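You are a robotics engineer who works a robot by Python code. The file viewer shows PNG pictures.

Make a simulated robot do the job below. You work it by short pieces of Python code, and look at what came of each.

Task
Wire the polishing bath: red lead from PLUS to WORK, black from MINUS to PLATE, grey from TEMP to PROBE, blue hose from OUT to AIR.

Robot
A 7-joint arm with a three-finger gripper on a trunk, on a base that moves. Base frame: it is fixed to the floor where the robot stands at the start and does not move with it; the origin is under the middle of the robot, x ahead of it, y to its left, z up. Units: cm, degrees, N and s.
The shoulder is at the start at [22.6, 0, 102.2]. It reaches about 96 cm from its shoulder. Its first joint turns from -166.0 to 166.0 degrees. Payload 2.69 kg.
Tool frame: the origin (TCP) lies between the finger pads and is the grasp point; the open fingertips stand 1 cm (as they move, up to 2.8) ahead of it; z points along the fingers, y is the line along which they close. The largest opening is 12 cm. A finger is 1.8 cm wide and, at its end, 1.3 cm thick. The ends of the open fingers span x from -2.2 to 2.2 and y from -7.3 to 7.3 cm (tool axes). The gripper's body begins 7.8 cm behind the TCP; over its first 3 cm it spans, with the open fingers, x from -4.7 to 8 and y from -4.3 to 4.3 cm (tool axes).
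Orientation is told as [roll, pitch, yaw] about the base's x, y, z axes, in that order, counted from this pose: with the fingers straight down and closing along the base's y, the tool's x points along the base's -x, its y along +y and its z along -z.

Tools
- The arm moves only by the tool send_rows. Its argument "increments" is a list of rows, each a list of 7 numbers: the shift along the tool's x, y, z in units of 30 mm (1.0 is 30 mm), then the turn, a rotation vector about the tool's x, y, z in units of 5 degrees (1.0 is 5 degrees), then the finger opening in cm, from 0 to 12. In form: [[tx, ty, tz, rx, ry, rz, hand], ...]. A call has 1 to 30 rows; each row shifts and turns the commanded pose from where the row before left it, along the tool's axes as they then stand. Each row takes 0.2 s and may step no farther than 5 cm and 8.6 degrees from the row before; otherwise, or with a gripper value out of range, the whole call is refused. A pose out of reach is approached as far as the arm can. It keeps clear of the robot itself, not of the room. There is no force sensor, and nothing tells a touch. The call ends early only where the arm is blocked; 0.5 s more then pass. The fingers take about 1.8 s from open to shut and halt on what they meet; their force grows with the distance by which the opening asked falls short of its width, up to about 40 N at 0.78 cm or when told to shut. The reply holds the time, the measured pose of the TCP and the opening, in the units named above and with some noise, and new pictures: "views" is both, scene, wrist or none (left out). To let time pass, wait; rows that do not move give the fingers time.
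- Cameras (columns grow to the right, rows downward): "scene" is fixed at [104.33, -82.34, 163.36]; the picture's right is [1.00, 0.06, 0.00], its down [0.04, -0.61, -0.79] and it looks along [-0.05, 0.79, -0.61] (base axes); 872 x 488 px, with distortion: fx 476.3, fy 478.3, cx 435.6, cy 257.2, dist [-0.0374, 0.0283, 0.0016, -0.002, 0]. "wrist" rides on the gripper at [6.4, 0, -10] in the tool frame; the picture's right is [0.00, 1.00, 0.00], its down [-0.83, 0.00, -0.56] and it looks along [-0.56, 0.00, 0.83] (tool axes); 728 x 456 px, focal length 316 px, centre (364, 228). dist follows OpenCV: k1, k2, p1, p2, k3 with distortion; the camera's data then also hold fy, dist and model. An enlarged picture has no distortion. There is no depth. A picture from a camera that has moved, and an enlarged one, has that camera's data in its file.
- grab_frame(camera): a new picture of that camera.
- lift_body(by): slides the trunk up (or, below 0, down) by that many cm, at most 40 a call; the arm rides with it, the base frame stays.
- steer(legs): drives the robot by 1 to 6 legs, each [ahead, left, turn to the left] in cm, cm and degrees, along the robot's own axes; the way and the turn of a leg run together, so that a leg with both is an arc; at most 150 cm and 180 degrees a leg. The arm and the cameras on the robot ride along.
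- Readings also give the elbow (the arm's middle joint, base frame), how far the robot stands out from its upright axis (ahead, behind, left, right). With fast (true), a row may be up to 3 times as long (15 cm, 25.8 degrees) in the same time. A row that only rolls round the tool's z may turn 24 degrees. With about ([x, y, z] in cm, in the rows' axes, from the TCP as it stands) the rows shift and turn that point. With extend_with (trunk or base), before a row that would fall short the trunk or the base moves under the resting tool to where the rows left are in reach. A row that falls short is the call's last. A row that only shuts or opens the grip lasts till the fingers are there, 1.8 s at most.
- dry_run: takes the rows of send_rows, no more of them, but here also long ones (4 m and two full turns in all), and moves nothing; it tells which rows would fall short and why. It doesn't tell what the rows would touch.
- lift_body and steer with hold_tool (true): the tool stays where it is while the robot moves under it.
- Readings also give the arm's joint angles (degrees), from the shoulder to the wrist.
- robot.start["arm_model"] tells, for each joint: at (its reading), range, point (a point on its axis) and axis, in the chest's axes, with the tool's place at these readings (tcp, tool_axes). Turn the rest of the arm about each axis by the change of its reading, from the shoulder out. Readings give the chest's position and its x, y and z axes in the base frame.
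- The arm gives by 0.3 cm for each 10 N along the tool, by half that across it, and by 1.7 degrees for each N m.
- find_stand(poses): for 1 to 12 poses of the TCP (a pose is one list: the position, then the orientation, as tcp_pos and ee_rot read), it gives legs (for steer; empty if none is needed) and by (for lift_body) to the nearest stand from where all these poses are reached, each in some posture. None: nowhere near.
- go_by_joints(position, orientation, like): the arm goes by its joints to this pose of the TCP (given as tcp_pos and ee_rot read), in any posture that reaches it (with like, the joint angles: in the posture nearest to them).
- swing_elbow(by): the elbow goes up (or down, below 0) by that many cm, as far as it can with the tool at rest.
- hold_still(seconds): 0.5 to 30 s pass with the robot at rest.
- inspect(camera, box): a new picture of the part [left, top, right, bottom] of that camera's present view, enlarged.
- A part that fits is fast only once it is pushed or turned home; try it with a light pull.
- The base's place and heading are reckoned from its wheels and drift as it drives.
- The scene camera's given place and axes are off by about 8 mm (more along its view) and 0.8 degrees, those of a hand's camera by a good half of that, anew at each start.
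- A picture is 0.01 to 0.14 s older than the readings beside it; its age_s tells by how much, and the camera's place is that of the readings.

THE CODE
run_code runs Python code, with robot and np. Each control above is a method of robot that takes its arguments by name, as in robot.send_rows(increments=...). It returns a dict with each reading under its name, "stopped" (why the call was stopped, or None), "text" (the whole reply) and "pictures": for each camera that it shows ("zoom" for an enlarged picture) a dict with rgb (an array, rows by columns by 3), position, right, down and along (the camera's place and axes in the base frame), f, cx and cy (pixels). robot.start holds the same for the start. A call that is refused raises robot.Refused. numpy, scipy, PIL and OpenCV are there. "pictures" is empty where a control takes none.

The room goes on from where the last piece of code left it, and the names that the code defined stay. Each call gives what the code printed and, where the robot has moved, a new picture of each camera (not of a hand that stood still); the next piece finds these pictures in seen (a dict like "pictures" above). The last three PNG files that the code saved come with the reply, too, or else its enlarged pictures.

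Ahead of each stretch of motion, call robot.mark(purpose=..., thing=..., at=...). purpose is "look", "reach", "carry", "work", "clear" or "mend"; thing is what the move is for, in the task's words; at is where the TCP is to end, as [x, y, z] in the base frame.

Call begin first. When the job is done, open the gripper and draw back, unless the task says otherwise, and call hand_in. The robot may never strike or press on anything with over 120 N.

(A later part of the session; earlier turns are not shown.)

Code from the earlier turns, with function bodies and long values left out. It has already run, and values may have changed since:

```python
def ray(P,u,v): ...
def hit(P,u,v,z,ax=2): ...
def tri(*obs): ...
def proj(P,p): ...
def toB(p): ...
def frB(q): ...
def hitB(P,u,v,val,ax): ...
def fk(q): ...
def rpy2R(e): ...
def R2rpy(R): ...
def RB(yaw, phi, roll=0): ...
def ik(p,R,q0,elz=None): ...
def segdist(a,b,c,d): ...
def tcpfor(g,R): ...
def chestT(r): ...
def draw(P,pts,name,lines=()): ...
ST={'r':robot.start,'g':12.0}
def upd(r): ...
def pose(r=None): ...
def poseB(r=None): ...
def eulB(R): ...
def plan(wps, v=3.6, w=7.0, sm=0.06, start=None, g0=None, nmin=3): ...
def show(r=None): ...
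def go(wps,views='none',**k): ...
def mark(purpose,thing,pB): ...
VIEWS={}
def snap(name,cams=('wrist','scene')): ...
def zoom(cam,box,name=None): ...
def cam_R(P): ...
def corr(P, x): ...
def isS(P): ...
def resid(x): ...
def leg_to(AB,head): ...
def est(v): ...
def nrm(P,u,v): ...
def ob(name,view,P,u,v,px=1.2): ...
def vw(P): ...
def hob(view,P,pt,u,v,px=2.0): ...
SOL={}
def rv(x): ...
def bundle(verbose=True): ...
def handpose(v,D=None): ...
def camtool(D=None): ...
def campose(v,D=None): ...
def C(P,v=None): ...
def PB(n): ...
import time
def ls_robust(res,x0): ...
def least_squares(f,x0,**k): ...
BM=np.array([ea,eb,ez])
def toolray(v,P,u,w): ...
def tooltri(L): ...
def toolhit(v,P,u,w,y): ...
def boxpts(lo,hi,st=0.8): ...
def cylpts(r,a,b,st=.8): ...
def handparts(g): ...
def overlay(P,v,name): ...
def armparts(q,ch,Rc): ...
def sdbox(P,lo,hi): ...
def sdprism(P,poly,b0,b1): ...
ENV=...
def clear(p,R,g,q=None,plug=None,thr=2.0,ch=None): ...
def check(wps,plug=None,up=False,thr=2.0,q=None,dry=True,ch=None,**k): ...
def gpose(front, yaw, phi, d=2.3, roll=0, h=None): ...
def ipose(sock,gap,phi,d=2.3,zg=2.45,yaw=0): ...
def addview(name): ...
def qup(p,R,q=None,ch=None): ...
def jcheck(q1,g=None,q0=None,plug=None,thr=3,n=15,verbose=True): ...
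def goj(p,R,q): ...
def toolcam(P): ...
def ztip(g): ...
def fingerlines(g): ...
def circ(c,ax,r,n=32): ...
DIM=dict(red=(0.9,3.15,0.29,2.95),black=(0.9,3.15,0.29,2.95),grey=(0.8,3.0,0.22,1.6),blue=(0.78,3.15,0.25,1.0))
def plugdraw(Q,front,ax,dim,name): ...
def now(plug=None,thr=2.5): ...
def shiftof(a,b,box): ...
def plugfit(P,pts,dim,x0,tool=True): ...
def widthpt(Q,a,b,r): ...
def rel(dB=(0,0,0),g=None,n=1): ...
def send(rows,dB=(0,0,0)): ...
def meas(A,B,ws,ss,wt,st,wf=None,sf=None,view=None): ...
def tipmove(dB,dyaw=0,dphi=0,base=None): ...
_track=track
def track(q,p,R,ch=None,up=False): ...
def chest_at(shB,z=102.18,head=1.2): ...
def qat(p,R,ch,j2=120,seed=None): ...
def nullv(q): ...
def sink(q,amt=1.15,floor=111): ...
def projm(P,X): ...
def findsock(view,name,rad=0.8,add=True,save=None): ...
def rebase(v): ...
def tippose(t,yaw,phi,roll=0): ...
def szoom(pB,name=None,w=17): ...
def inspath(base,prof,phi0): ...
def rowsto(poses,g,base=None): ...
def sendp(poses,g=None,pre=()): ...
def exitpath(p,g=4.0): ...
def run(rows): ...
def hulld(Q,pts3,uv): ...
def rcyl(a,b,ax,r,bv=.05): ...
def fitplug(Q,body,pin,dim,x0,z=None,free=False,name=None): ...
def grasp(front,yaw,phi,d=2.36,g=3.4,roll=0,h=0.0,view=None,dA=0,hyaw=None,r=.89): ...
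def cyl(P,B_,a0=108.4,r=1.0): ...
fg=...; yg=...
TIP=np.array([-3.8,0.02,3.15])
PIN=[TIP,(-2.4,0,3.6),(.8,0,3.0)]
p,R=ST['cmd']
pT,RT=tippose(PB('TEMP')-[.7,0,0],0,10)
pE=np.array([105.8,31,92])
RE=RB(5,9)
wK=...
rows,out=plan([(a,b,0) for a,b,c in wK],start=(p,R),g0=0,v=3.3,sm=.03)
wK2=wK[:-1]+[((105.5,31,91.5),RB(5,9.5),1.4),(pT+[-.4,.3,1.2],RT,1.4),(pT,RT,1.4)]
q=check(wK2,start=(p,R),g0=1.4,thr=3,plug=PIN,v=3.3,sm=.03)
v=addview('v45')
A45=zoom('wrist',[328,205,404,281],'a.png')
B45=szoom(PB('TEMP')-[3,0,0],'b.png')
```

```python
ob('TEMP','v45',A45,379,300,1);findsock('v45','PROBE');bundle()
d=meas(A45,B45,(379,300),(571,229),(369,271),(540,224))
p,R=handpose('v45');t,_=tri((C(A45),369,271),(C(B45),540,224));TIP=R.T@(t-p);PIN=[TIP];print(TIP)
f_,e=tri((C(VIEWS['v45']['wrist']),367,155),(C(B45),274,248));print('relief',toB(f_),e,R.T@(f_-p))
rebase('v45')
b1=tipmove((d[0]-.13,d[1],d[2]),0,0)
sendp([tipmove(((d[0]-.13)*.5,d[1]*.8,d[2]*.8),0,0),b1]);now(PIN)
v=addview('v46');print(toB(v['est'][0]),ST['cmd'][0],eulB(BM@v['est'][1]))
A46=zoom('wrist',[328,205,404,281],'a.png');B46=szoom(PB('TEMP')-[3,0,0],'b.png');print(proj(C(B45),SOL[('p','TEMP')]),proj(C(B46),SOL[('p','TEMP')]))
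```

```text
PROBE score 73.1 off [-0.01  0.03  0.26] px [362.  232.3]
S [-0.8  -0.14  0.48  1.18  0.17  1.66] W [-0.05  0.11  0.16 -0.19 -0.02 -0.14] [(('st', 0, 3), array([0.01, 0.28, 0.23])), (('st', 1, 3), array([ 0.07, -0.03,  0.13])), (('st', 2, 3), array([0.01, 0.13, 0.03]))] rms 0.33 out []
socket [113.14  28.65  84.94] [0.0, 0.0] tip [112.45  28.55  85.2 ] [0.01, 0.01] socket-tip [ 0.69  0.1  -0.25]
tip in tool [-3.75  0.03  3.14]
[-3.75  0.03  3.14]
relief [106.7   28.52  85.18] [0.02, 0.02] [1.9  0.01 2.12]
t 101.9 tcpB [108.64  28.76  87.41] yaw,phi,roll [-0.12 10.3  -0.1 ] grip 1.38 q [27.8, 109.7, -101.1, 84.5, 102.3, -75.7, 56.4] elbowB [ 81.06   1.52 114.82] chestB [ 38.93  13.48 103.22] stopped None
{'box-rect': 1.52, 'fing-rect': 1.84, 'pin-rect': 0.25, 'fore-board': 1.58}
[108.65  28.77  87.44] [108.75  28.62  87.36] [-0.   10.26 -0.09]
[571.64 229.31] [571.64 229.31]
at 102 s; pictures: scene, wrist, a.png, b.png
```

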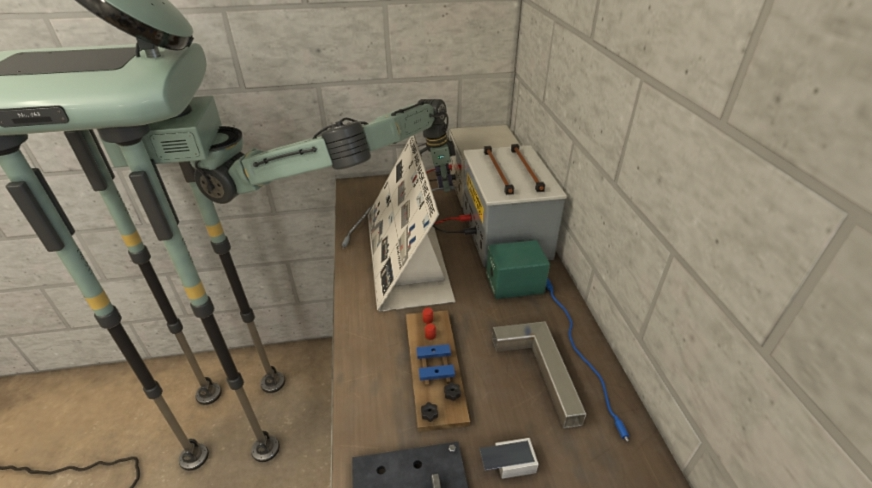

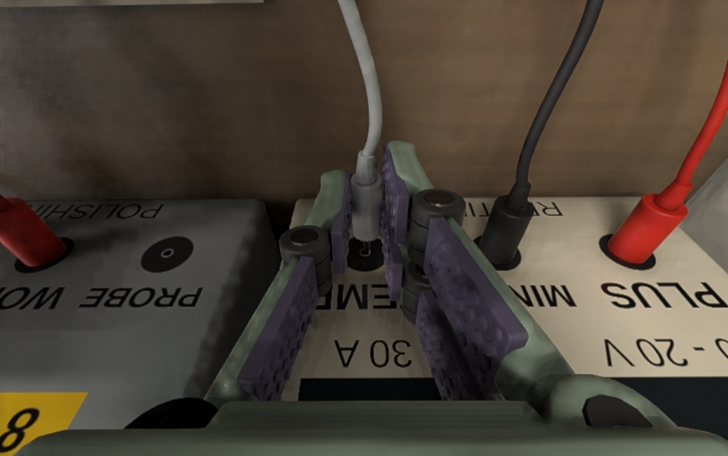

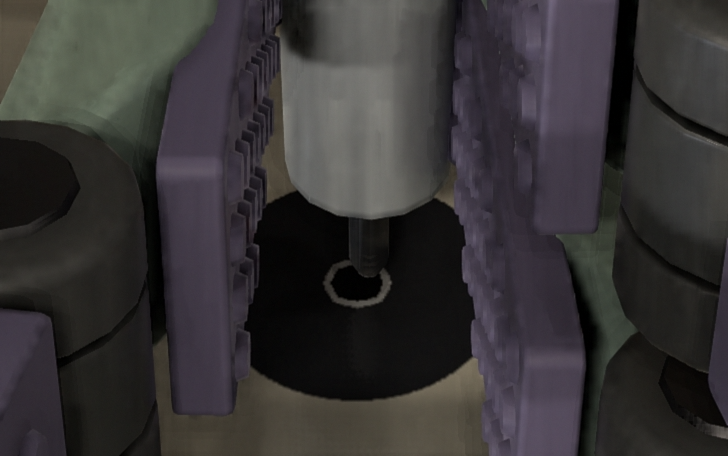

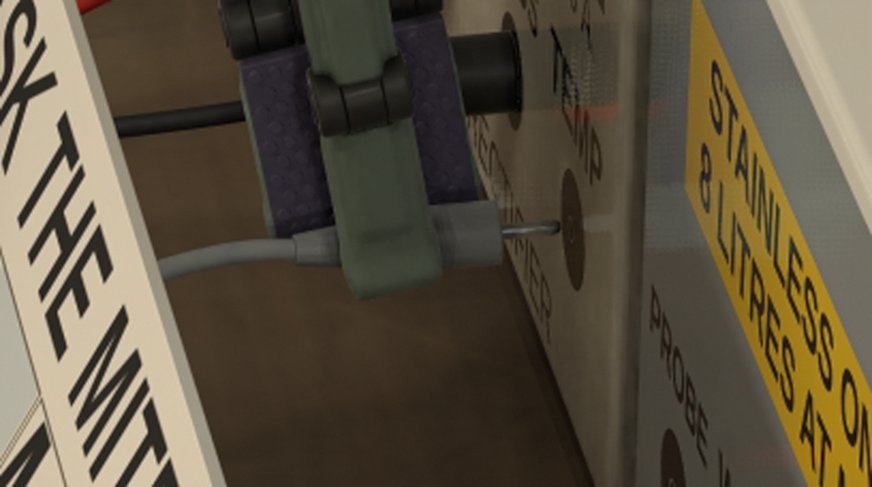

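```python
d=meas(A46,B46,(358,283),(571,229),(369,271),(560,226))
b2=tipmove((0.08,d[1]*.85,d[2]*.9));b3=tipmove((d[0]+.25,0,0),0,0.3,base=b2)
sendp([b2,b3]);now()
v=addview('v47');print(toB(v['est'][0]),ST['cmd'][0],eulB(BM@v['est'][1]))
A47=zoom('wrist',[328,205,404,281],'a.png');B47=szoom(PB('TEMP')-[3,0,0],'b.png')
```

```text
socket [113.16  28.7   84.93] [0.02, 0.02] tip [112.94  28.79  84.97] [0.01, 0.01] socket-tip [ 0.22 -0.1  -0.05]
tip in tool [-3.78  0.03  3.19]
t 103.0 tcpB [109.25  28.67  87.38] yaw,phi,roll [-0.14 10.6  -0.2 ] grip 1.38 q [27.3, 109.3, -101.3, 83.4, 101.8, -75.8, 55.9] elbowB [ 81.35   1.78 114.49] chestB [ 38.91  13.47 103.22] stopped None
{'box-rect': 0.96, 'fing-rect': 1.22, 'fore-board': 1.37}
[109.22  28.66  87.33] [109.29  28.54  87.29] [-0.1  10.58 -0.24]
at 103 s; pictures: scene, wrist, a.png, b.png
```

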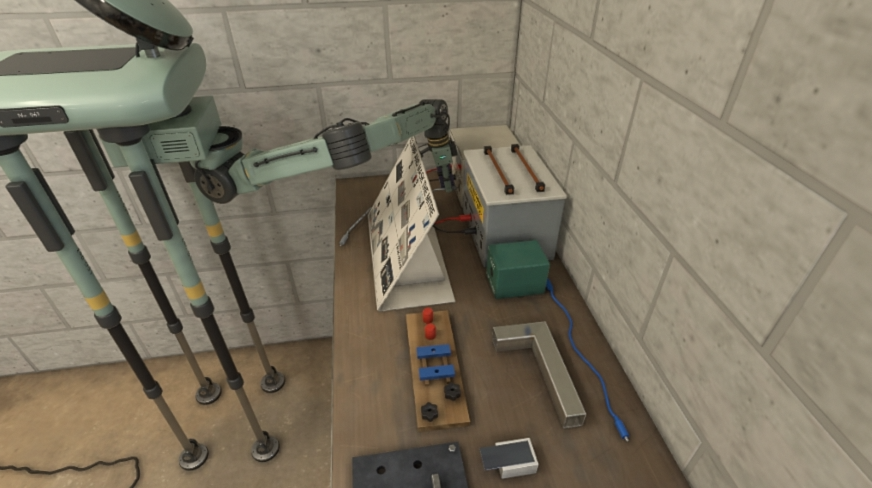

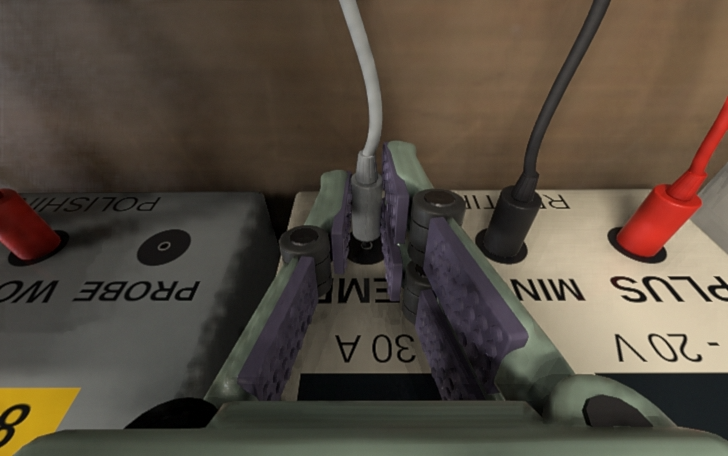

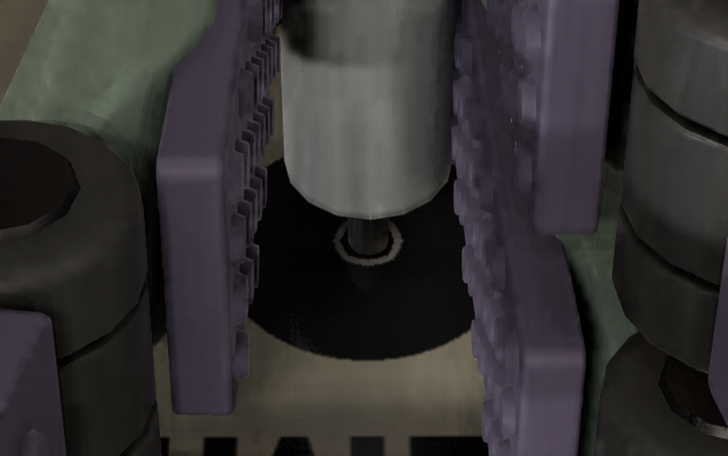

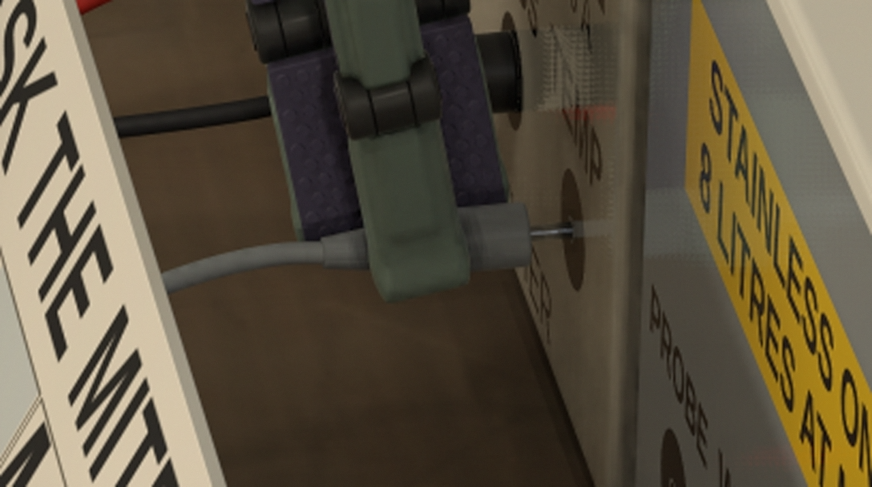

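```python
mark('work','grey lead into TEMP',ST['cmd'][0]+[1.07,0,-.1])
b=ST['cmd'];ph0=eulB(b[1])[1];print(ph0)
poses=[tipmove((s,0,dz),0,ph-ph0,base=b) for s,dz,ph in[(.5,.01,11.5),(1.0,.03,12.3),(1.3,.04,12.6),(1.5,.04,12.8)]]
sendp(poses);now()
v=addview('v48');print(toB(v['est'][0]),ST['cmd'][0],eulB(BM@v['est'][1]))
A48=zoom('wrist',[300,150,430,291],'a.png');B48=szoom(PB('TEMP')-[3,0,0],'b.png')
```

```text
10.604732967522315
t 104.1 tcpB [110.18  28.63  87.25] yaw,phi,roll [-0.48 12.1   0.1 ] grip 1.38 q [27.1, 108.8, -101.4, 82.6, 100.3, -74.7, 55.9] elbowB [ 81.33   1.79 114.14] chestB [ 38.77  13.34 103.11] stopped None
{'palm-rect': 2.11, 'box-rect': 0.28, 'fing-rect': 0.22, 'fore-board': 0.99}
[110.17  28.63  87.23] [110.7   28.54  87.17] [-0.32 12.15  0.11]
at 104 s; pictures: scene, wrist, a.png, b.png
```

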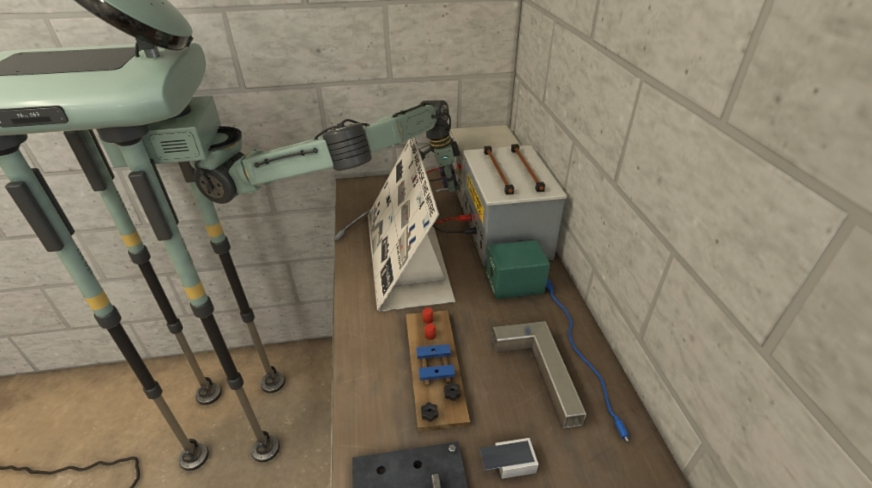

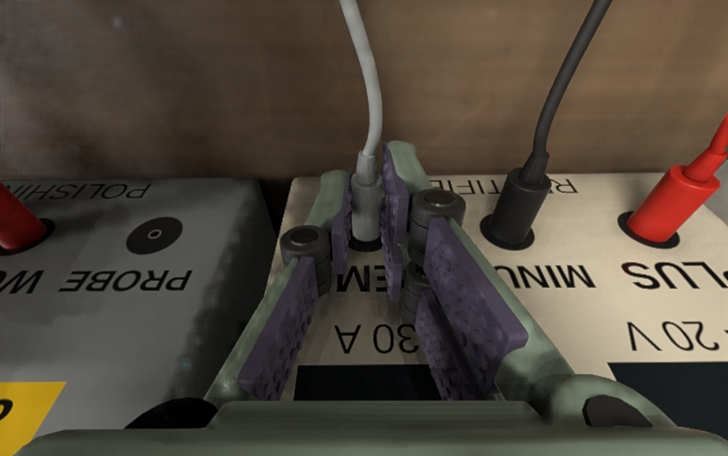

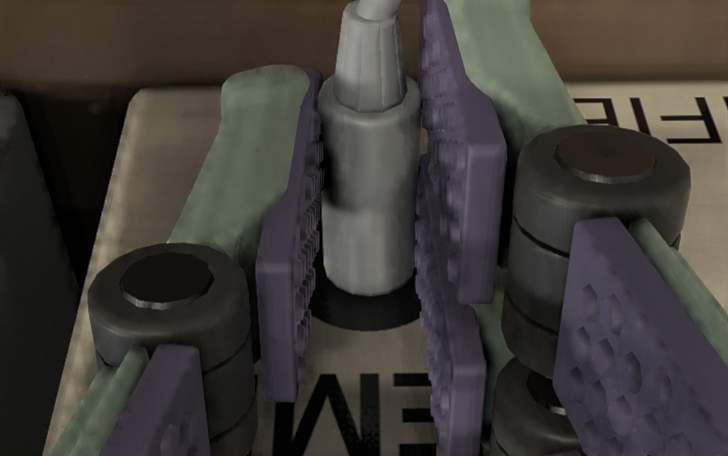

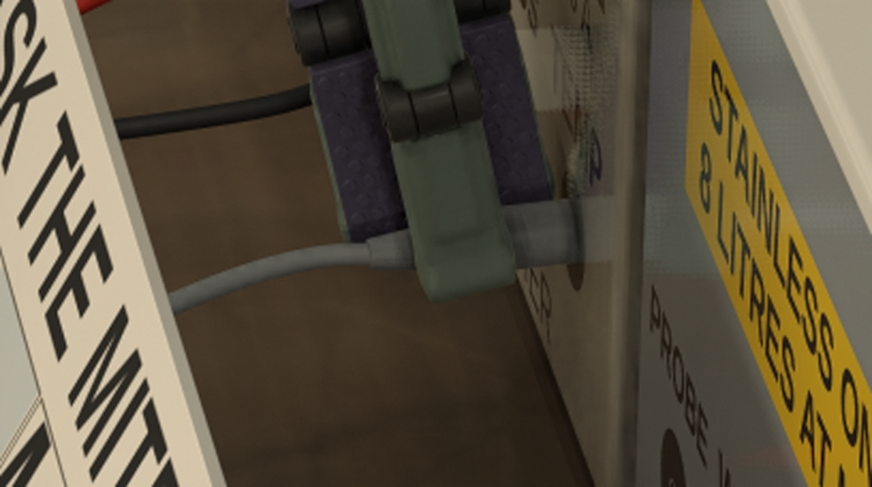

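```python
K9=zoom('scene',[320,195,390,255],'a.png')
time.sleep(1.5)
K10=zoom('scene',[320,195,390,255],'b.png')
print(np.abs(K9['rgb'].astype(float)-K10['rgb']).mean())
```

```text
0.8478671765599785
at 104 s; pictures: a.png, b.png
```

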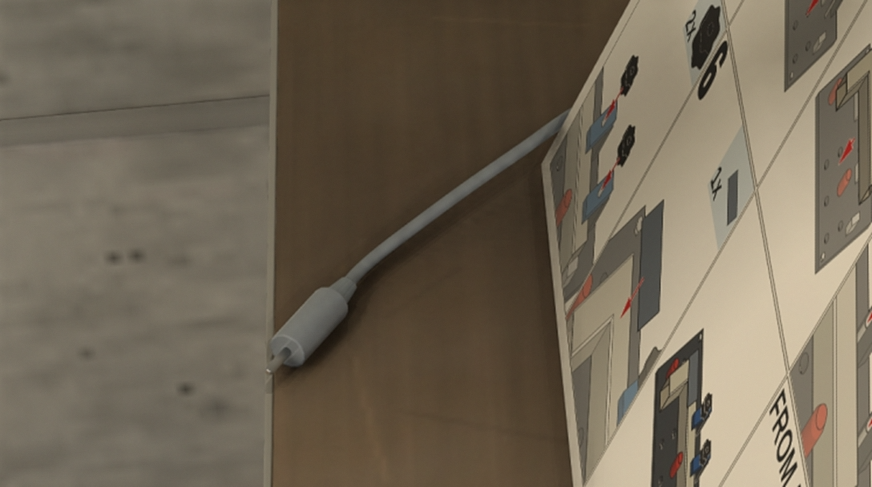

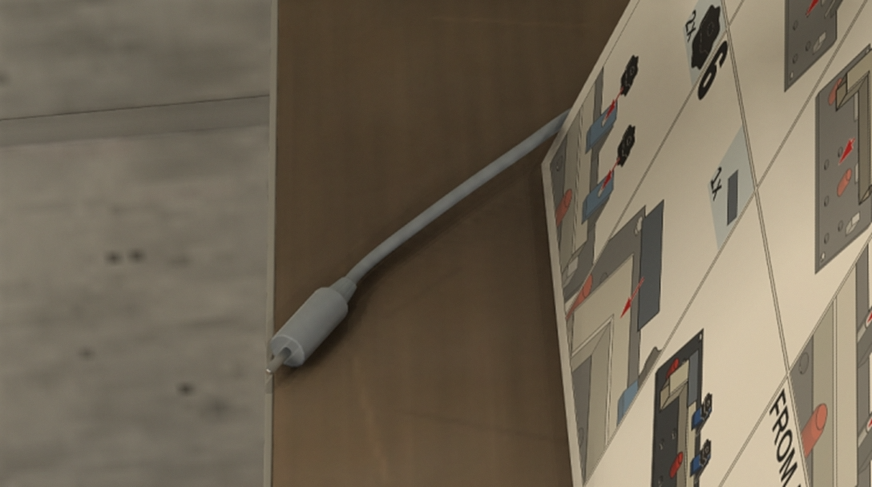

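```python
sendp([tipmove((-.3,0,0),0,-.3),tipmove((-.62,0,0),0,-.6)])
v=addview('v49');print(toB(v['est'][0]),ST['cmd'][0],eulB(BM@v['est'][1]))
B49=szoom(PB('TEMP')-[3,0,0],'a.png');print('plug',shiftof(B48,B49,(335,215,425,285)))
K11=zoom('scene',[320,195,390,255],'b.png');print('far plug',shiftof(K10,K11,(255,265,375,385)))
L={n:hitB(C(K11),u,v_,80.68,2) for n,(u,v_) in dict(tip=(269,371),f=(288,351),b=(332,302),rel=(352,280)).items()};print(L)
d=L['tip']-L['rel'];yg2=np.degrees(np.arctan2(d[1],d[0]));print(yg2)
pk,Rk=gpose(L['f'],yg2,10,d=2.42,h=0)
for sh in[(48.9,13.7),(42,17),(38,17),(34,17)]:
    ch=chest_at(sh,103.2)
    for j2 in(100,112,120):
        q=np.array([60.,j2,-88,130,100,-85,160]);q,e=_track(q,pk,RB(-100,10),ch)
        for i in range(30):
            n=nullv(q);q=q+n/n[1]*np.clip(j2-q[1],-1.5,1.5);q,e=_track(q,pk,RB(-100,10),ch)
        print(sh,j2,q.round(),round(e,2),'yaw limit ~',round(-100-(171-q[6])))
```

```text
t 105.0 tcpB [110.18  28.62  87.24] yaw,phi,roll [-0.34 12.3   0.29] grip 1.38 q [27.3, 108.8, -101.2, 83.1, 100.1, -74.6, 56.2] elbowB [ 81.47   1.91 114.26] chestB [ 39.03  13.4  103.19] stopped None
[110.15  28.65  87.22] [110.1   28.54  87.21] [-0.26 12.31  0.21]
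plug [-0.02  0.12]
far plug [-0.02  0.01]
{'tip': array([73.53, 12.29, 80.68]), 'f': array([74.18, 13.39, 80.68]), 'b': array([75.73, 16.17, 80.68]), 'rel': array([76.45, 17.45, 80.68])}
-119.52927911459764
(48.9, 13.7) 100 [ 73. 100. -86. 142. 103. -87. 160.] 5.6 yaw limit ~ -111
(48.9, 13.7) 112 [ 71. 112. -90. 142. 109. -77. 160.] 4.83 yaw limit ~ -111
(48.9, 13.7) 120 [ 69. 120. -93. 142. 113. -71. 160.] 4.19 yaw limit ~ -111
(42, 17) 100 [ 64. 100. -89. 134.  97. -94. 171.] 0.01 yaw limit ~ -100
(42, 17) 112 [ 64. 112. -94. 134. 102. -82. 169.] 0.0 yaw limit ~ -102
(42, 17) 120 [ 63. 120. -98. 134. 106. -74. 167.] 0.0 yaw limit ~ -104
(38, 17) 100 [ 61. 100. -90. 127.  96. -94. 167.] 0.0 yaw limit ~ -104
(38, 17) 112 [ 60. 112. -96. 127. 102. -82. 165.] 0.01 yaw limit ~ -106
(38, 17) 120 [  59.  120. -101.  127.  106.  -74.  163.] 0.0 yaw limit ~ -108
(34, 17) 100 [ 57. 100. -91. 119.  95. -94. 163.] 0.0 yaw limit ~ -108
(34, 17) 112 [ 56. 112. -98. 119. 102. -82. 161.] 0.0 yaw limit ~ -110
(34, 17) 120 [  54.  120. -104.  119.  108.  -74.  159.] 0.01 yaw limit ~ -112
at 105 s; pictures: scene, wrist, a.png, b.png
```

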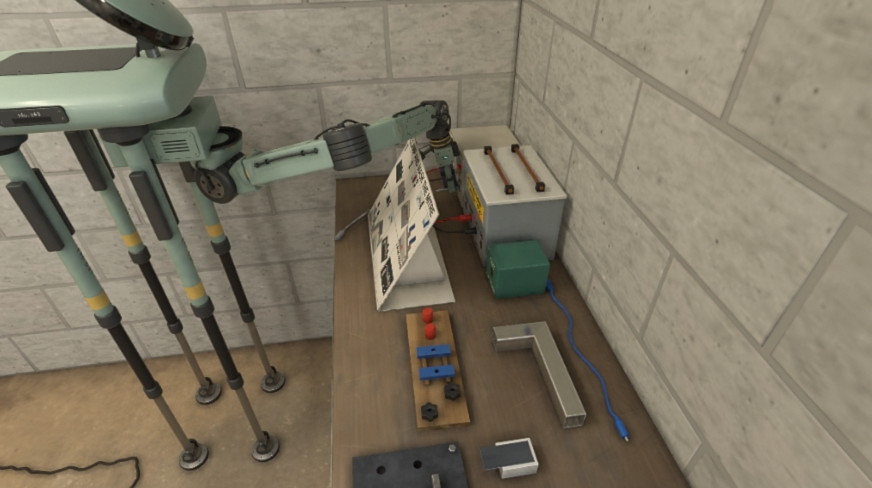

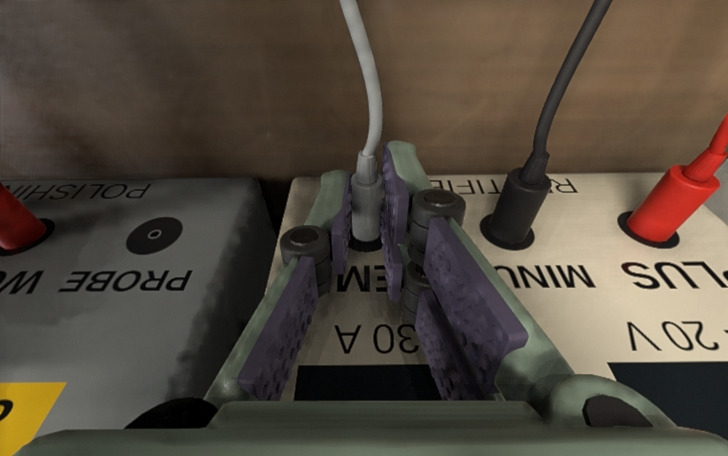

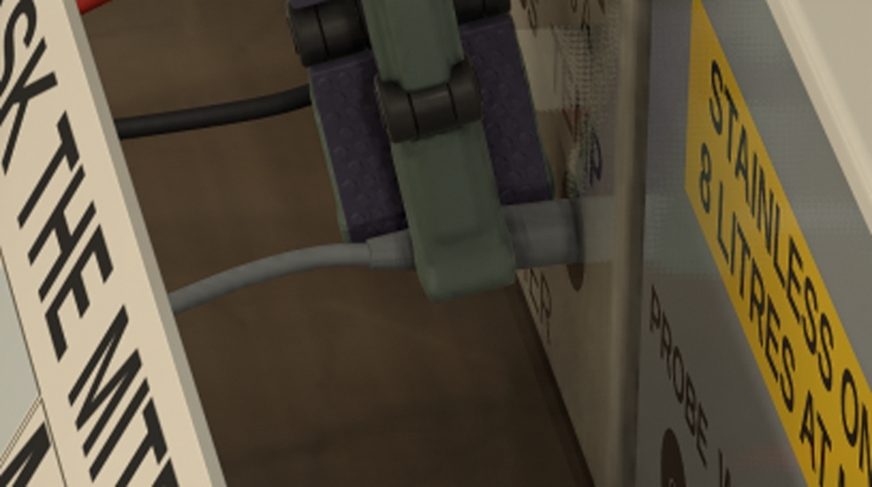

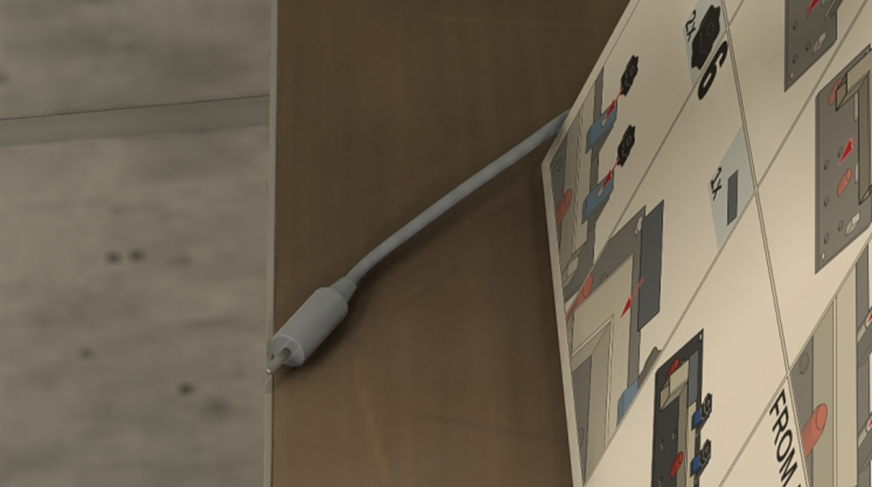

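```python
ENV['pTEMP']=lambda P:cyl(P,28.65,105,.8)
p,R=ST['cmd'];pr=np.array([104.5,33.5,93.5]);Rr=RB(-35,7)
wL=[(p+[-.7,0,2.8],RB(0,12),3.6),(p+[-2.2,1.5,5.3],RB(-10,9),3.6),(pr,Rr,3.6)]
q=check(wL,start=(p,R),g0=3.6,thr=3)
dd=np.array([-14,3.0,0])
for s in(.25,.5,.75,1):
    d=s*dd;ch=chest_at((48.9+d[0],13.7+d[1]),103.15);print(s,clear(pr+d,Rr,3.6,q,thr=4,ch=ch))
pk,_=gpose(L['f'],yg2,10,d=2.4,h=0);gp=pk+2.45*RB(yg2,10)[:,2];Rk=RB(-109,10);pk=gp-2.45*Rk[:,2];pkm=pk+[.4,.8,4.3]
wM=[((81,28,93),RB(-75,9),3.6),(pkm+[.8,2.5,2],RB(-102,10),3.6),(pkm,Rk,3.6),(pk,Rk,3.6)]
q=check(wM,start=(pr+dd,Rr),g0=3.6,q=q,ch=ch,thr=4)
```

```text
8 rows; err 0.0 q [ 22. 111. -94.  82. 105. -90.  96.] elbow [ 81.8    5.25 115.98] {'palm-rect': (2.55, 0), 'box-rect': (1.16, 0), 'fing-rect': (0.63, 0), 'fing-pTEMP': (0.94, 0), 'fore-board': (2.16, 0)}
0.25 {}
0.5 {}
0.75 {}
1 {}
14 rows; err 0.0 q [ 57. 107. -95. 120. 101. -87. 171.] elbow [ 57.24  -9.79 113.51] {'fing-bench': (0.02, 13)}
at 105 s; pictures: none, as the robot has not moved
```

```python
rows,out=plan(wL,start=(p,R),g0=3.6)
mark('clear','grey lead in TEMP',pr)
r=run(rel(g=3.6)+rows);ST['cmd']=(pr,Rr);show()
v=addview('v50')
B50=szoom(PB('TEMP')-[3,0,0],'a.png')
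mark('reach','grey lead, second plug',pk)
x,y,h=ST['r']['robot x, y, heading'];b=toB([x,y,0]);print(b)
lg=leg_to((b[0]+dd[0],b[1]+dd[1]),h);print(lg)
r=upd(robot.steer(legs=[lg]));show();print(r['text'])
for s_ in(0,1,2):SOL[('st',s_,4)]=SOL[('st',s_,3)].copy()
ST['stand']=4
v=addview('v51');print(toB(v['est'][0]),eulB(BM@v['est'][1]))
K12=zoom('scene',[320,195,390,255],'b.png')
rebase('v51')
for yy in(-109,-112,-115):
    Rk=RB(yy,10);pk=gp-2.45*Rk[:,2];pkm=pk+[.4,.8,4.3]
    wM=[((81,28,93),RB(-75,9),3.6),(pkm+[.8,2.5,2],RB(yy+7,10),3.6),(pkm,Rk,3.6),(pk,Rk,3.6)]
    rows,out=plan(wM,start=ST['cmd']);print(yy,robot.dry_run(increments=rows)['text'])
```

```text
t 107.7 tcpB [104.37  33.68  93.41] yaw,phi,roll [-35.38   7.     0.2 ] grip 3.56 q [21.8, 109.1, -91.1, 82.3, 102.0, -92.1, 97.0] elbowB [ 82.05   4.93 114.62] chestB [ 38.96  13.35 103.04] stopped None
[26.5  13.33  0.  ]
[-13.9, 3.3, 0.0]
t 109.3 tcpB [90.8  36.68 93.47] yaw,phi,roll [-35.18   7.1    0.2 ] grip 3.56 q [21.8, 109.0, -91.1, 82.3, 102.0, -92.1, 96.9] elbowB [ 68.52   7.9  114.7 ] chestB [ 25.35  16.33 103.02] stopped None
time: 109.3
tcp_pos: [81.19, 54.76, 93.47]
ee_rot: [0.2, -7.1, -23.2]
grip_width: 3.56
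joint angles: [21.8, 109.0, -91.1, 82.3, 102.0, -92.1, 96.9]
elbow: [65.38, 21.97, 114.7]
trunk travel left (down, up): [-60.7, 0.6]
robot x, y, heading: [9.67, 18.1, 13.4]
stands out: [82.3, 30.6, 30.6, 30.6]
chest position: [21.4, 21.24, 103.02]
chest axes: [[0.9728, 0.2317, 0.0002], [-0.2317, 0.9728, -0.0001], [-0.0002, 0.0, 1.0]]
[90.7  36.64 93.49] [-35.06   7.04   0.26]
-109 every row is in reach
-112 every row is in reach
-115 every row is in reach
at 109 s; pictures: scene, wrist, a.png, b.png
```

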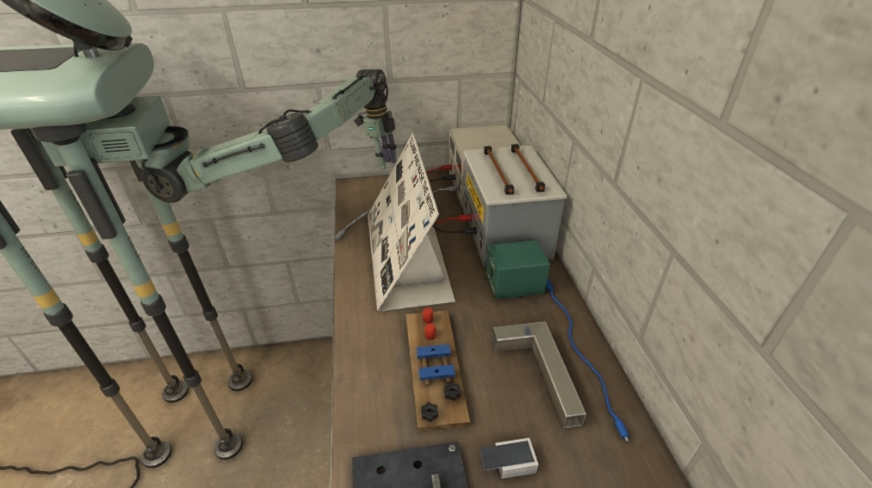

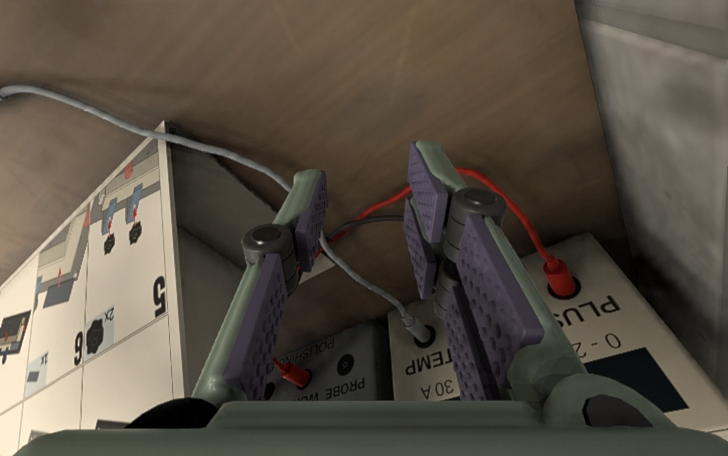

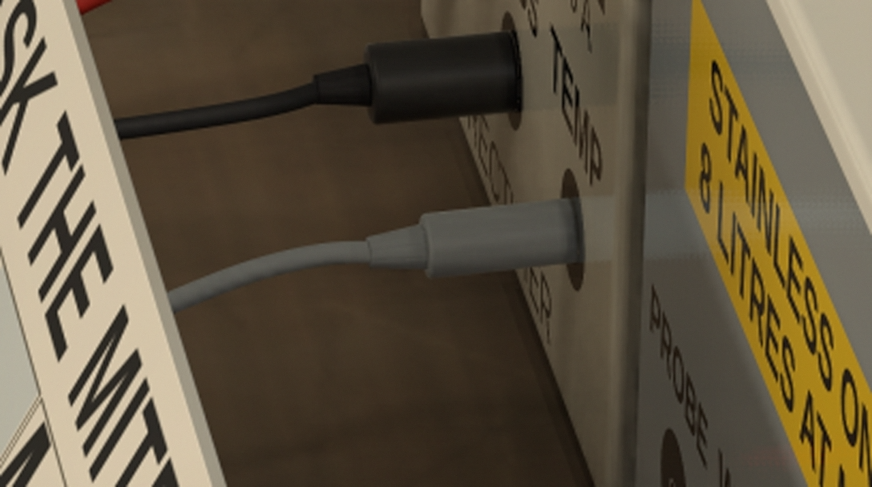

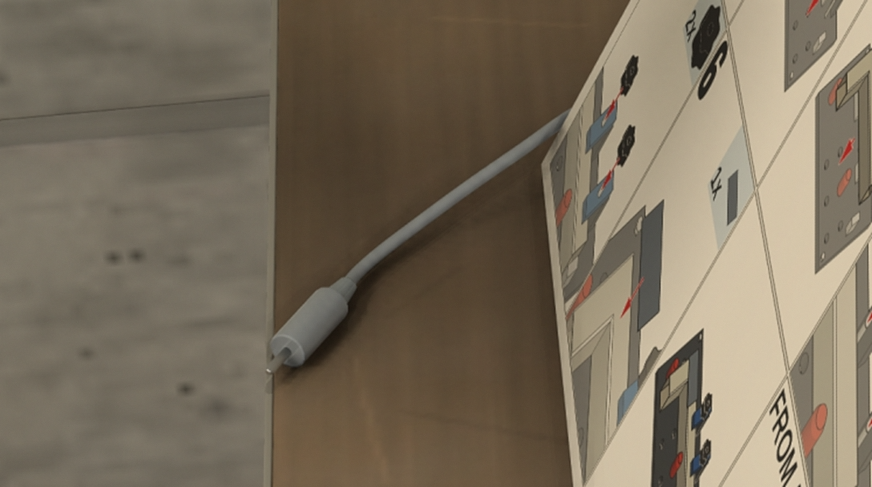

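```python
findsock('v51','PROBE');bundle();rebase('v51')
yy=-114;Rk=RB(yy,10);pk=gp-2.45*Rk[:,2];pkm=pk+[.4,.8,4.3]
wM=[((81,28,93),RB(-77,9),3.6),(pkm+[.8,2.5,2],RB(yy+7,10),3.6),(pkm,Rk,3.6)]
check(wM,start=ST['cmd'],thr=4,dry=False)
go(wM,start=ST['cmd'])
v=addview('v52');print(toB(v['est'][0]),ST['cmd'][0],eulB(BM@v['est'][1]))
A52=zoom('wrist',[290,90,460,230],'a.png')
```

```text
PROBE score 63.7 off [-0.03 -0.02  0.26] px [365.2 224.5]
S [-0.79 -0.05  0.55  0.89  0.19  1.67] W [-0.04  0.11  0.16 -0.19 -0.01 -0.14] [(('st', 0, 4), array([-0.1 ,  0.43,  0.12])), (('st', 1, 4), array([-0.05,  0.14,  0.  ])), (('st', 2, 4), array([-0.11,  0.3 , -0.1 ])), (('st', 3, 4), array([-0.14,  0.2 , -0.15]))] rms 0.32 out []
13 rows; err 0.0 q [ 56. 120. -96. 118. 113. -82. 172.] elbow [ 56.33  -7.11 120.55] {}
t 112.3 tcpB [75.69 16.87 87.23] yaw,phi,roll [-114.03   10.     -0.2 ] grip 3.56 q [56.4, 119.1, -95.7, 118.3, 112.8, -82.0, 172.3] elbowB [ 56.47  -7.13 120.54] chestB [ 25.32  16.43 102.92] stopped None
[75.61 16.83 87.27] [75.94 16.67 87.44] [-113.93    9.99   -0.21]
at 112 s; pictures: scene, wrist, a.png
```

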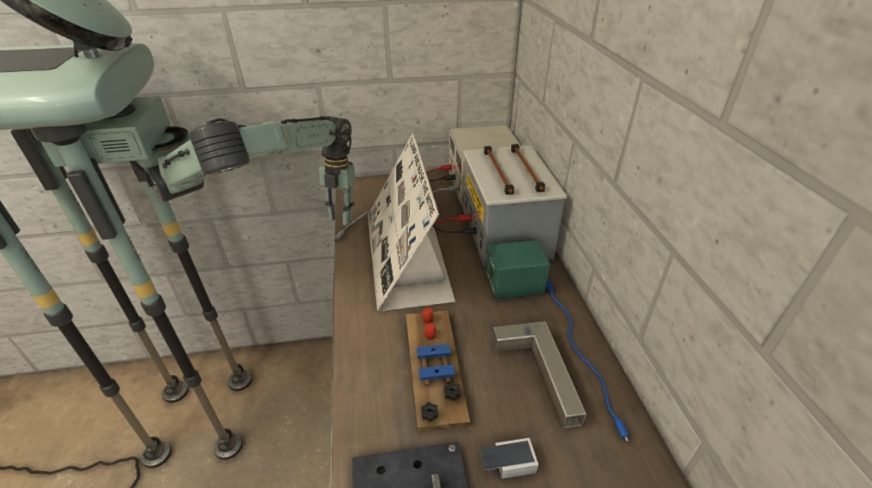

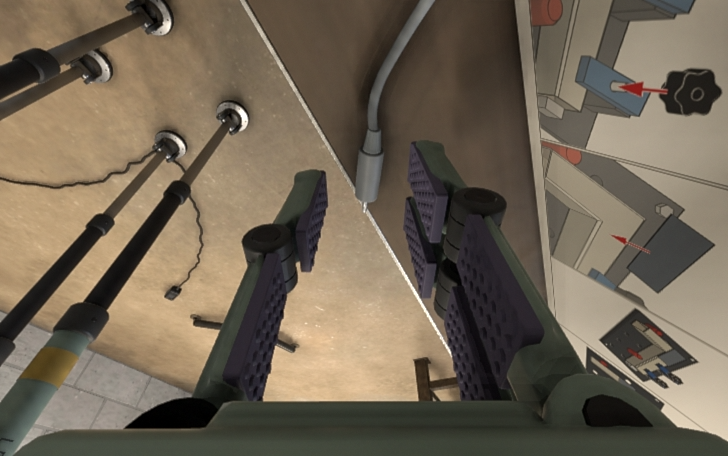

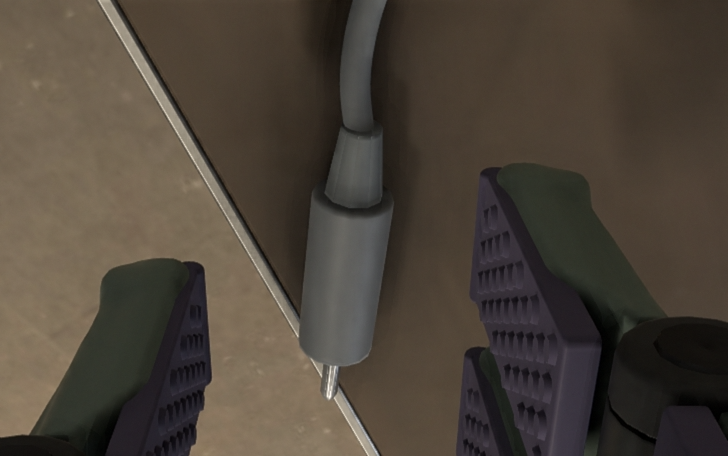

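```python
body=[(311,205),(393,208),(301,330),(373,340),(333,366),(322,186),(385,187)];pin=[(323,375),(339,376),(322,390),(337,391),(329,401)]
f2,y2,_=fitplug(C(A52),body,pin,DIM['grey'],(74.1,13.5,-119.5),name='a.png')
for n,a,b in(('tip',(330,395),(269,371)),('rel',(362,131),(352,280))):
    p,e=tri((C(A52),*a),(C(K12),*b));print(n,toB(p),e)
K13=zoom('scene',[322,213,362,245]);plugdraw(C(K13),frB(f2),frB([np.cos(np.radians(y2)),np.sin(np.radians(y2)),0]),DIM['grey'],'b.png')
```

```text
front [74.05 13.28 80.67] yaw -119.4 dim [0.7  3.17 0.17 1.4 ] res [-0.6  1.4  1.4  0.4  0.1  2.9 -0.6  0.3  1.2  1.1  1.1  2.4]
tip [73.48 12.24 80.76] [0.0, 0.0]
rel [76.33 17.19 80.93] [0.11, 0.11]
at 112 s; pictures: a.png, b.png
```

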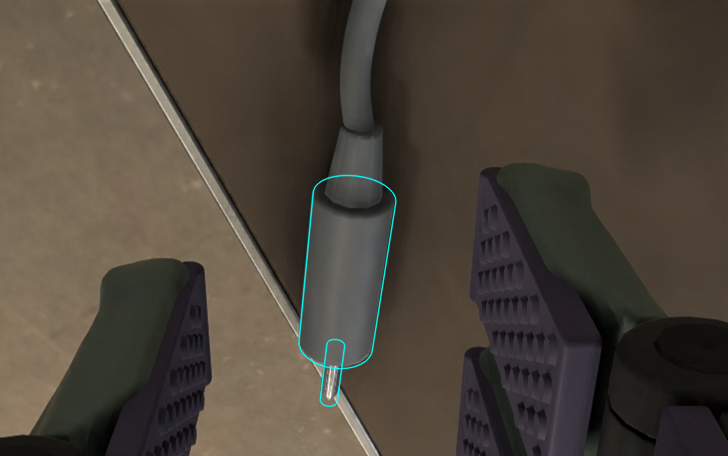

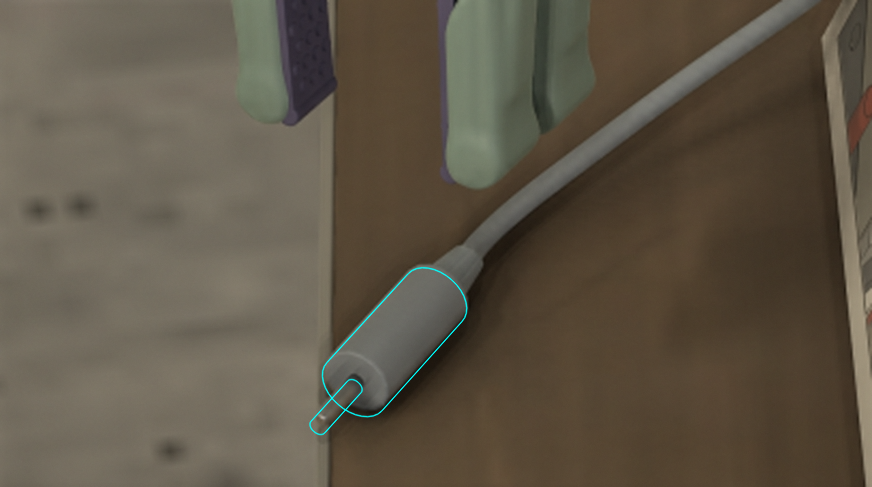

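```python
grasp(f2+[.02,.04,0],y2,10,d=2.4,view='v52',g=3.0,r=.7,h=-.08,hyaw=-114)
v=addview('v53');print(toB(v['est'][0]),ST['cmd'][0],eulB(BM@v['est'][1]))
A53=zoom('wrist',[270,110,480,270],'a.png')
```

```text
4 rows; err 0.01 q [  55.  120. -103.  120.  110.  -75.  172.] elbow [ 56.66  -6.85 120.21] {'fing-bench': (-0.08, 3)}
every row is in reach
t 114.9 tcpB [75.85 15.77 83.29] yaw,phi,roll [-114.05    9.8     0.3 ] grip 1.39 q [55.4, 119.5, -103.0, 119.8, 109.6, -75.3, 172.4] elbowB [ 56.92  -6.85 120.28] chestB [ 25.27  16.34 103.1 ] stopped None
[75.68 15.74 83.24] [75.42 15.8  83.06] [-113.95    9.85    0.22]
at 115 s; pictures: scene, wrist, a.png
```

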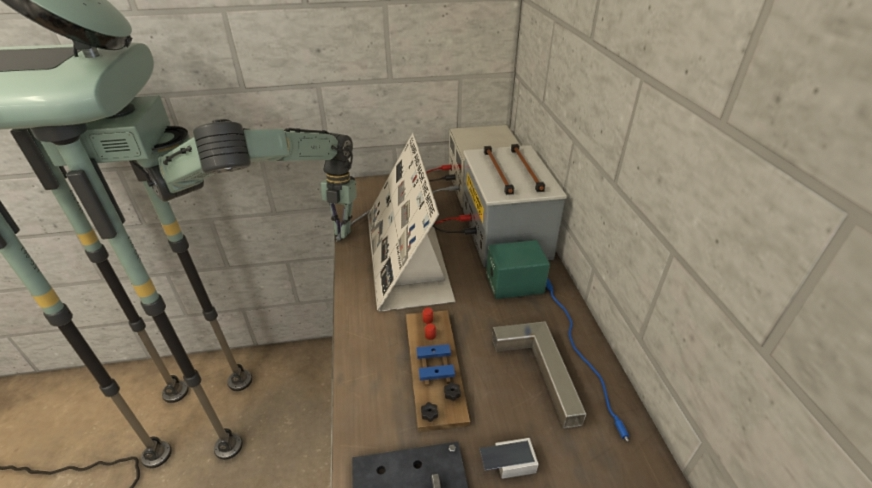

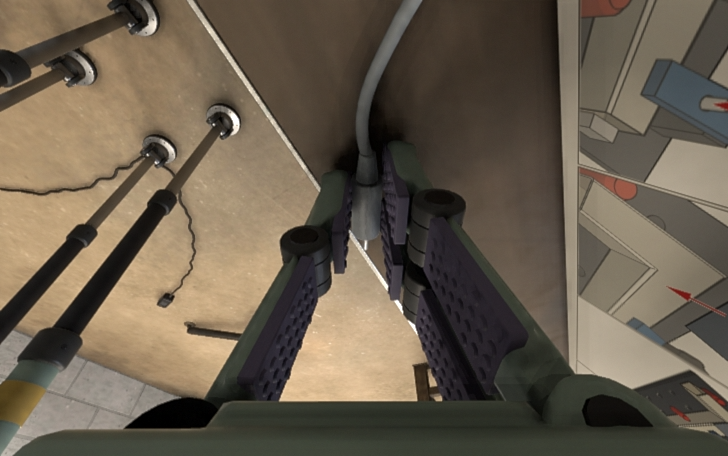

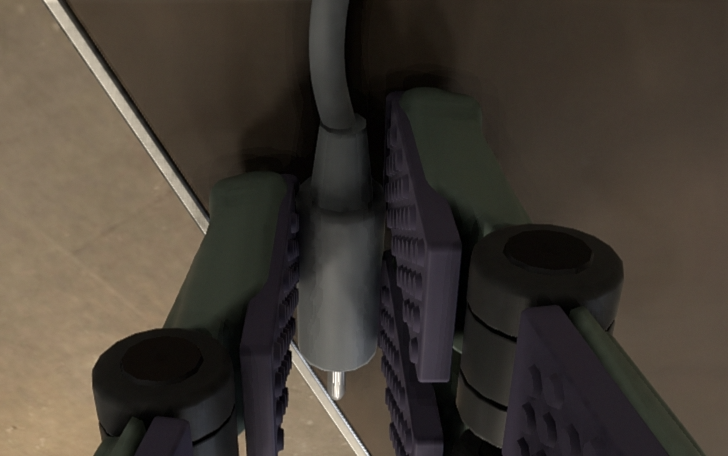

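```python
TIP=np.array([-3.75,0.0,3.17]);PIN=[TIP,(-2.4,0,3.6),(.8,0,3.0)]
rebase('v53');p,R=ST['cmd']
pr=np.array([81,35.5,94]);Rr=RB(-50,8)
wN=[(p+[.8,1.5,4.5],RB(-108,10),1.4),((78.5,28,93),RB(-75,9),1.4),(pr,Rr,1.4)]
q=check(wN,start=(p,R),g0=1.4,thr=4,plug=PIN,v=3.3,dry=False)
rows,out=plan([(a,b,0) for a,b,c in wN],start=(p,R),g0=0,v=3.3);print(robot.dry_run(increments=rows)['text'])
dd=np.array([20.5,-.5,0])
for s in(.25,.5,.75,1):
    d=s*dd;ch=chest_at((35.3+d[0],16.6+d[1]),103.1);print(s,clear(pr+d,Rr,1.4,q,PIN,thr=4.5,ch=ch))
pP,RP=tippose(PB('PROBE')-[.6,0,0],0,9.5);print(pP)
wO=[((106.3,30,92),RB(-36,6.5),1.4),((107.8,22,90.5),RB(-20,6.5),1.4),(pP+[-.1,.5,1.5],RB(-6,8.5),1.4),(pP,RP,1.4)]
for qq in(q,qup(pr+dd,Rr,q,ch)):
    q2=check(wO,start=(pr+dd,Rr),g0=1.4,q=qq,ch=ch,thr=2.5,plug=PIN,v=3.2,sm=.04)
    q3=check([(pP+[2.1,0,-.15],RB(0,12.3),1.4)],start=(pP,RP),g0=1.4,q=q2,ch=ch,thr=2.5)
```

```text
12 rows; err 0.0 q [ 29. 110. -85. 102. 104. -95. 125.] elbow [ 66.75   3.98 115.68] {'fing-bench': (1.28, 0), 'pin-bench': (1.25, 0)}
every row is in reach
0.25 {}
0.5 {}
0.75 {}
1 {}
[108.31  18.05  87.45]
10 rows; err 0.01 q [ 52.  98. -85. 105.  92. -87.  55.] elbow [ 80.91  -9.35 108.61] {'palm-board': (2.39, 3), 'box-lid': (1.12, 6), 'pin-bath': (0.66, 9), 'box-bath': (1.47, 6), 'cam-board': (1.23, 5), 'fing-bath': (2.22, 7), 'flange-board': (1.92, 9), 'fore-board': (0.36, 9), 'cam-leg': (1.15, 9), 'wrist-board': (2.3, 9)}
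3 rows; err 0.0 q [ 51.  98. -86. 103.  89. -85.  54.] elbow [ 81.38  -8.92 108.39] {'box-bath': (0.14, 2), 'box-lid': (0.31, 2), 'cam-leg': (1.43, 0), 'fing-bath': (0.05, 2), 'flange-board': (2.18, 0), 'fore-board': (-0.08, 2), 'wrist-board': (2.4, 0), 'palm-bath': (1.99, 2), 'palm-lid': (2.32, 2), 'flange-lid': (2.32, 2)}
10 rows; err 0.01 q [ 53. 105. -90. 105.  97. -80.  54.] elbow [ 80.27  -8.81 112.53] {'palm-board': (2.39, 3), 'box-lid': (1.12, 6), 'pin-bath': (0.66, 9), 'box-bath': (1.47, 6), 'cam-board': (1.23, 5), 'fing-bath': (2.22, 7), 'flange-board': (1.92, 9), 'cam-leg': (1.15, 9), 'fore-board': (1.04, 9), 'wrist-board': (2.26, 9)}
3 rows; err 0.0 q [ 51. 105. -91. 103.  94. -78.  54.] elbow [ 80.8   -8.39 112.24] {'box-bath': (0.14, 2), 'box-lid': (0.31, 2), 'cam-leg': (1.43, 0), 'fing-bath': (0.05, 2), 'flange-board': (2.18, 0), 'fore-board': (0.71, 2), 'wrist-board': (2.41, 0), 'palm-bath': (1.99, 2), 'palm-lid': (2.32, 2), 'flange-lid': (2.32, 2)}
at 115 s; pictures: scene, wrist
```

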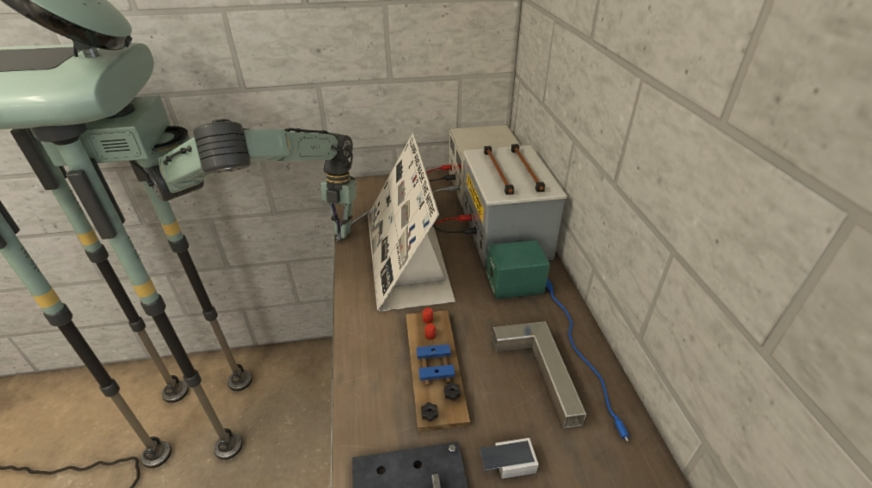

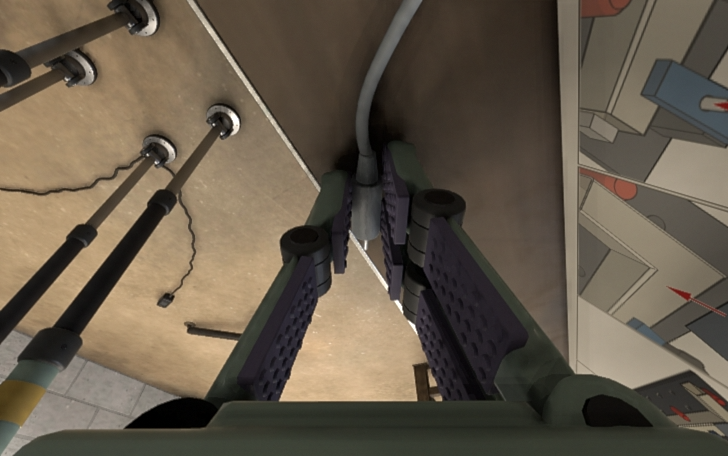

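```python
pr=np.array([81.5,35.5,92.3])
wN=[(p+[.8,1.5,4.5],RB(-108,10),1.4),((78.5,28,91.8),RB(-75,9),1.4),(pr,Rr,1.4)]
check(wN,start=(p,R),g0=1.4,thr=4,plug=PIN,v=3.3,dry=False)
mark('carry','grey lead to PROBE',pP+[2,0,-.2])
go([(a,b,0) for a,b,c in wN],start=(p,R),g0=0,v=3.3)
x,y,h=ST['r']['robot x, y, heading'];b=toB([x,y,0]);print(b)
lg=leg_to((b[0]+dd[0],b[1]+dd[1]),h);print(lg)
r=upd(robot.steer(legs=[lg]));show();print(r['stopped'])
for s_ in(0,1,2,3):SOL[('st',s_,5)]=SOL[('st',s_,4)].copy()
ST['stand']=5
v=addview('v54');print(toB(v['est'][0]),eulB(BM@v['est'][1]))
K14=zoom('scene',[350,130,490,260],'a.png')
```

```text
12 rows; err 0.01 q [ 29. 109. -87. 102. 103. -94. 125.] elbow [ 67.01   4.03 115.06] {'fing-bench': (1.27, 0), 'pin-bench': (1.25, 0)}
t 117.8 tcpB [81.79 35.37 92.17] yaw,phi,roll [-50.13   7.9   -0.2 ] grip 1.39 q [28.9, 109.3, -87.4, 102.0, 103.0, -93.1, 124.7] elbowB [ 67.04   4.3  115.14] chestB [ 25.41  16.42 103.12] stopped None
[13.17 15.7   0.  ]
[20.5, -1.0, 0.0]
t 119.7 tcpB [102.02  35.17  92.01] yaw,phi,roll [-49.93   7.9   -0.2 ] grip 1.39 q [28.9, 109.2, -87.4, 102.1, 103.0, -93.0, 124.8] elbowB [ 87.5    3.85 115.14] chestB [ 45.75  15.87 103.19] stopped None
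None
[101.98  35.09  92.03] [-49.79   7.9   -0.18]
at 120 s; pictures: scene, wrist, a.png
```

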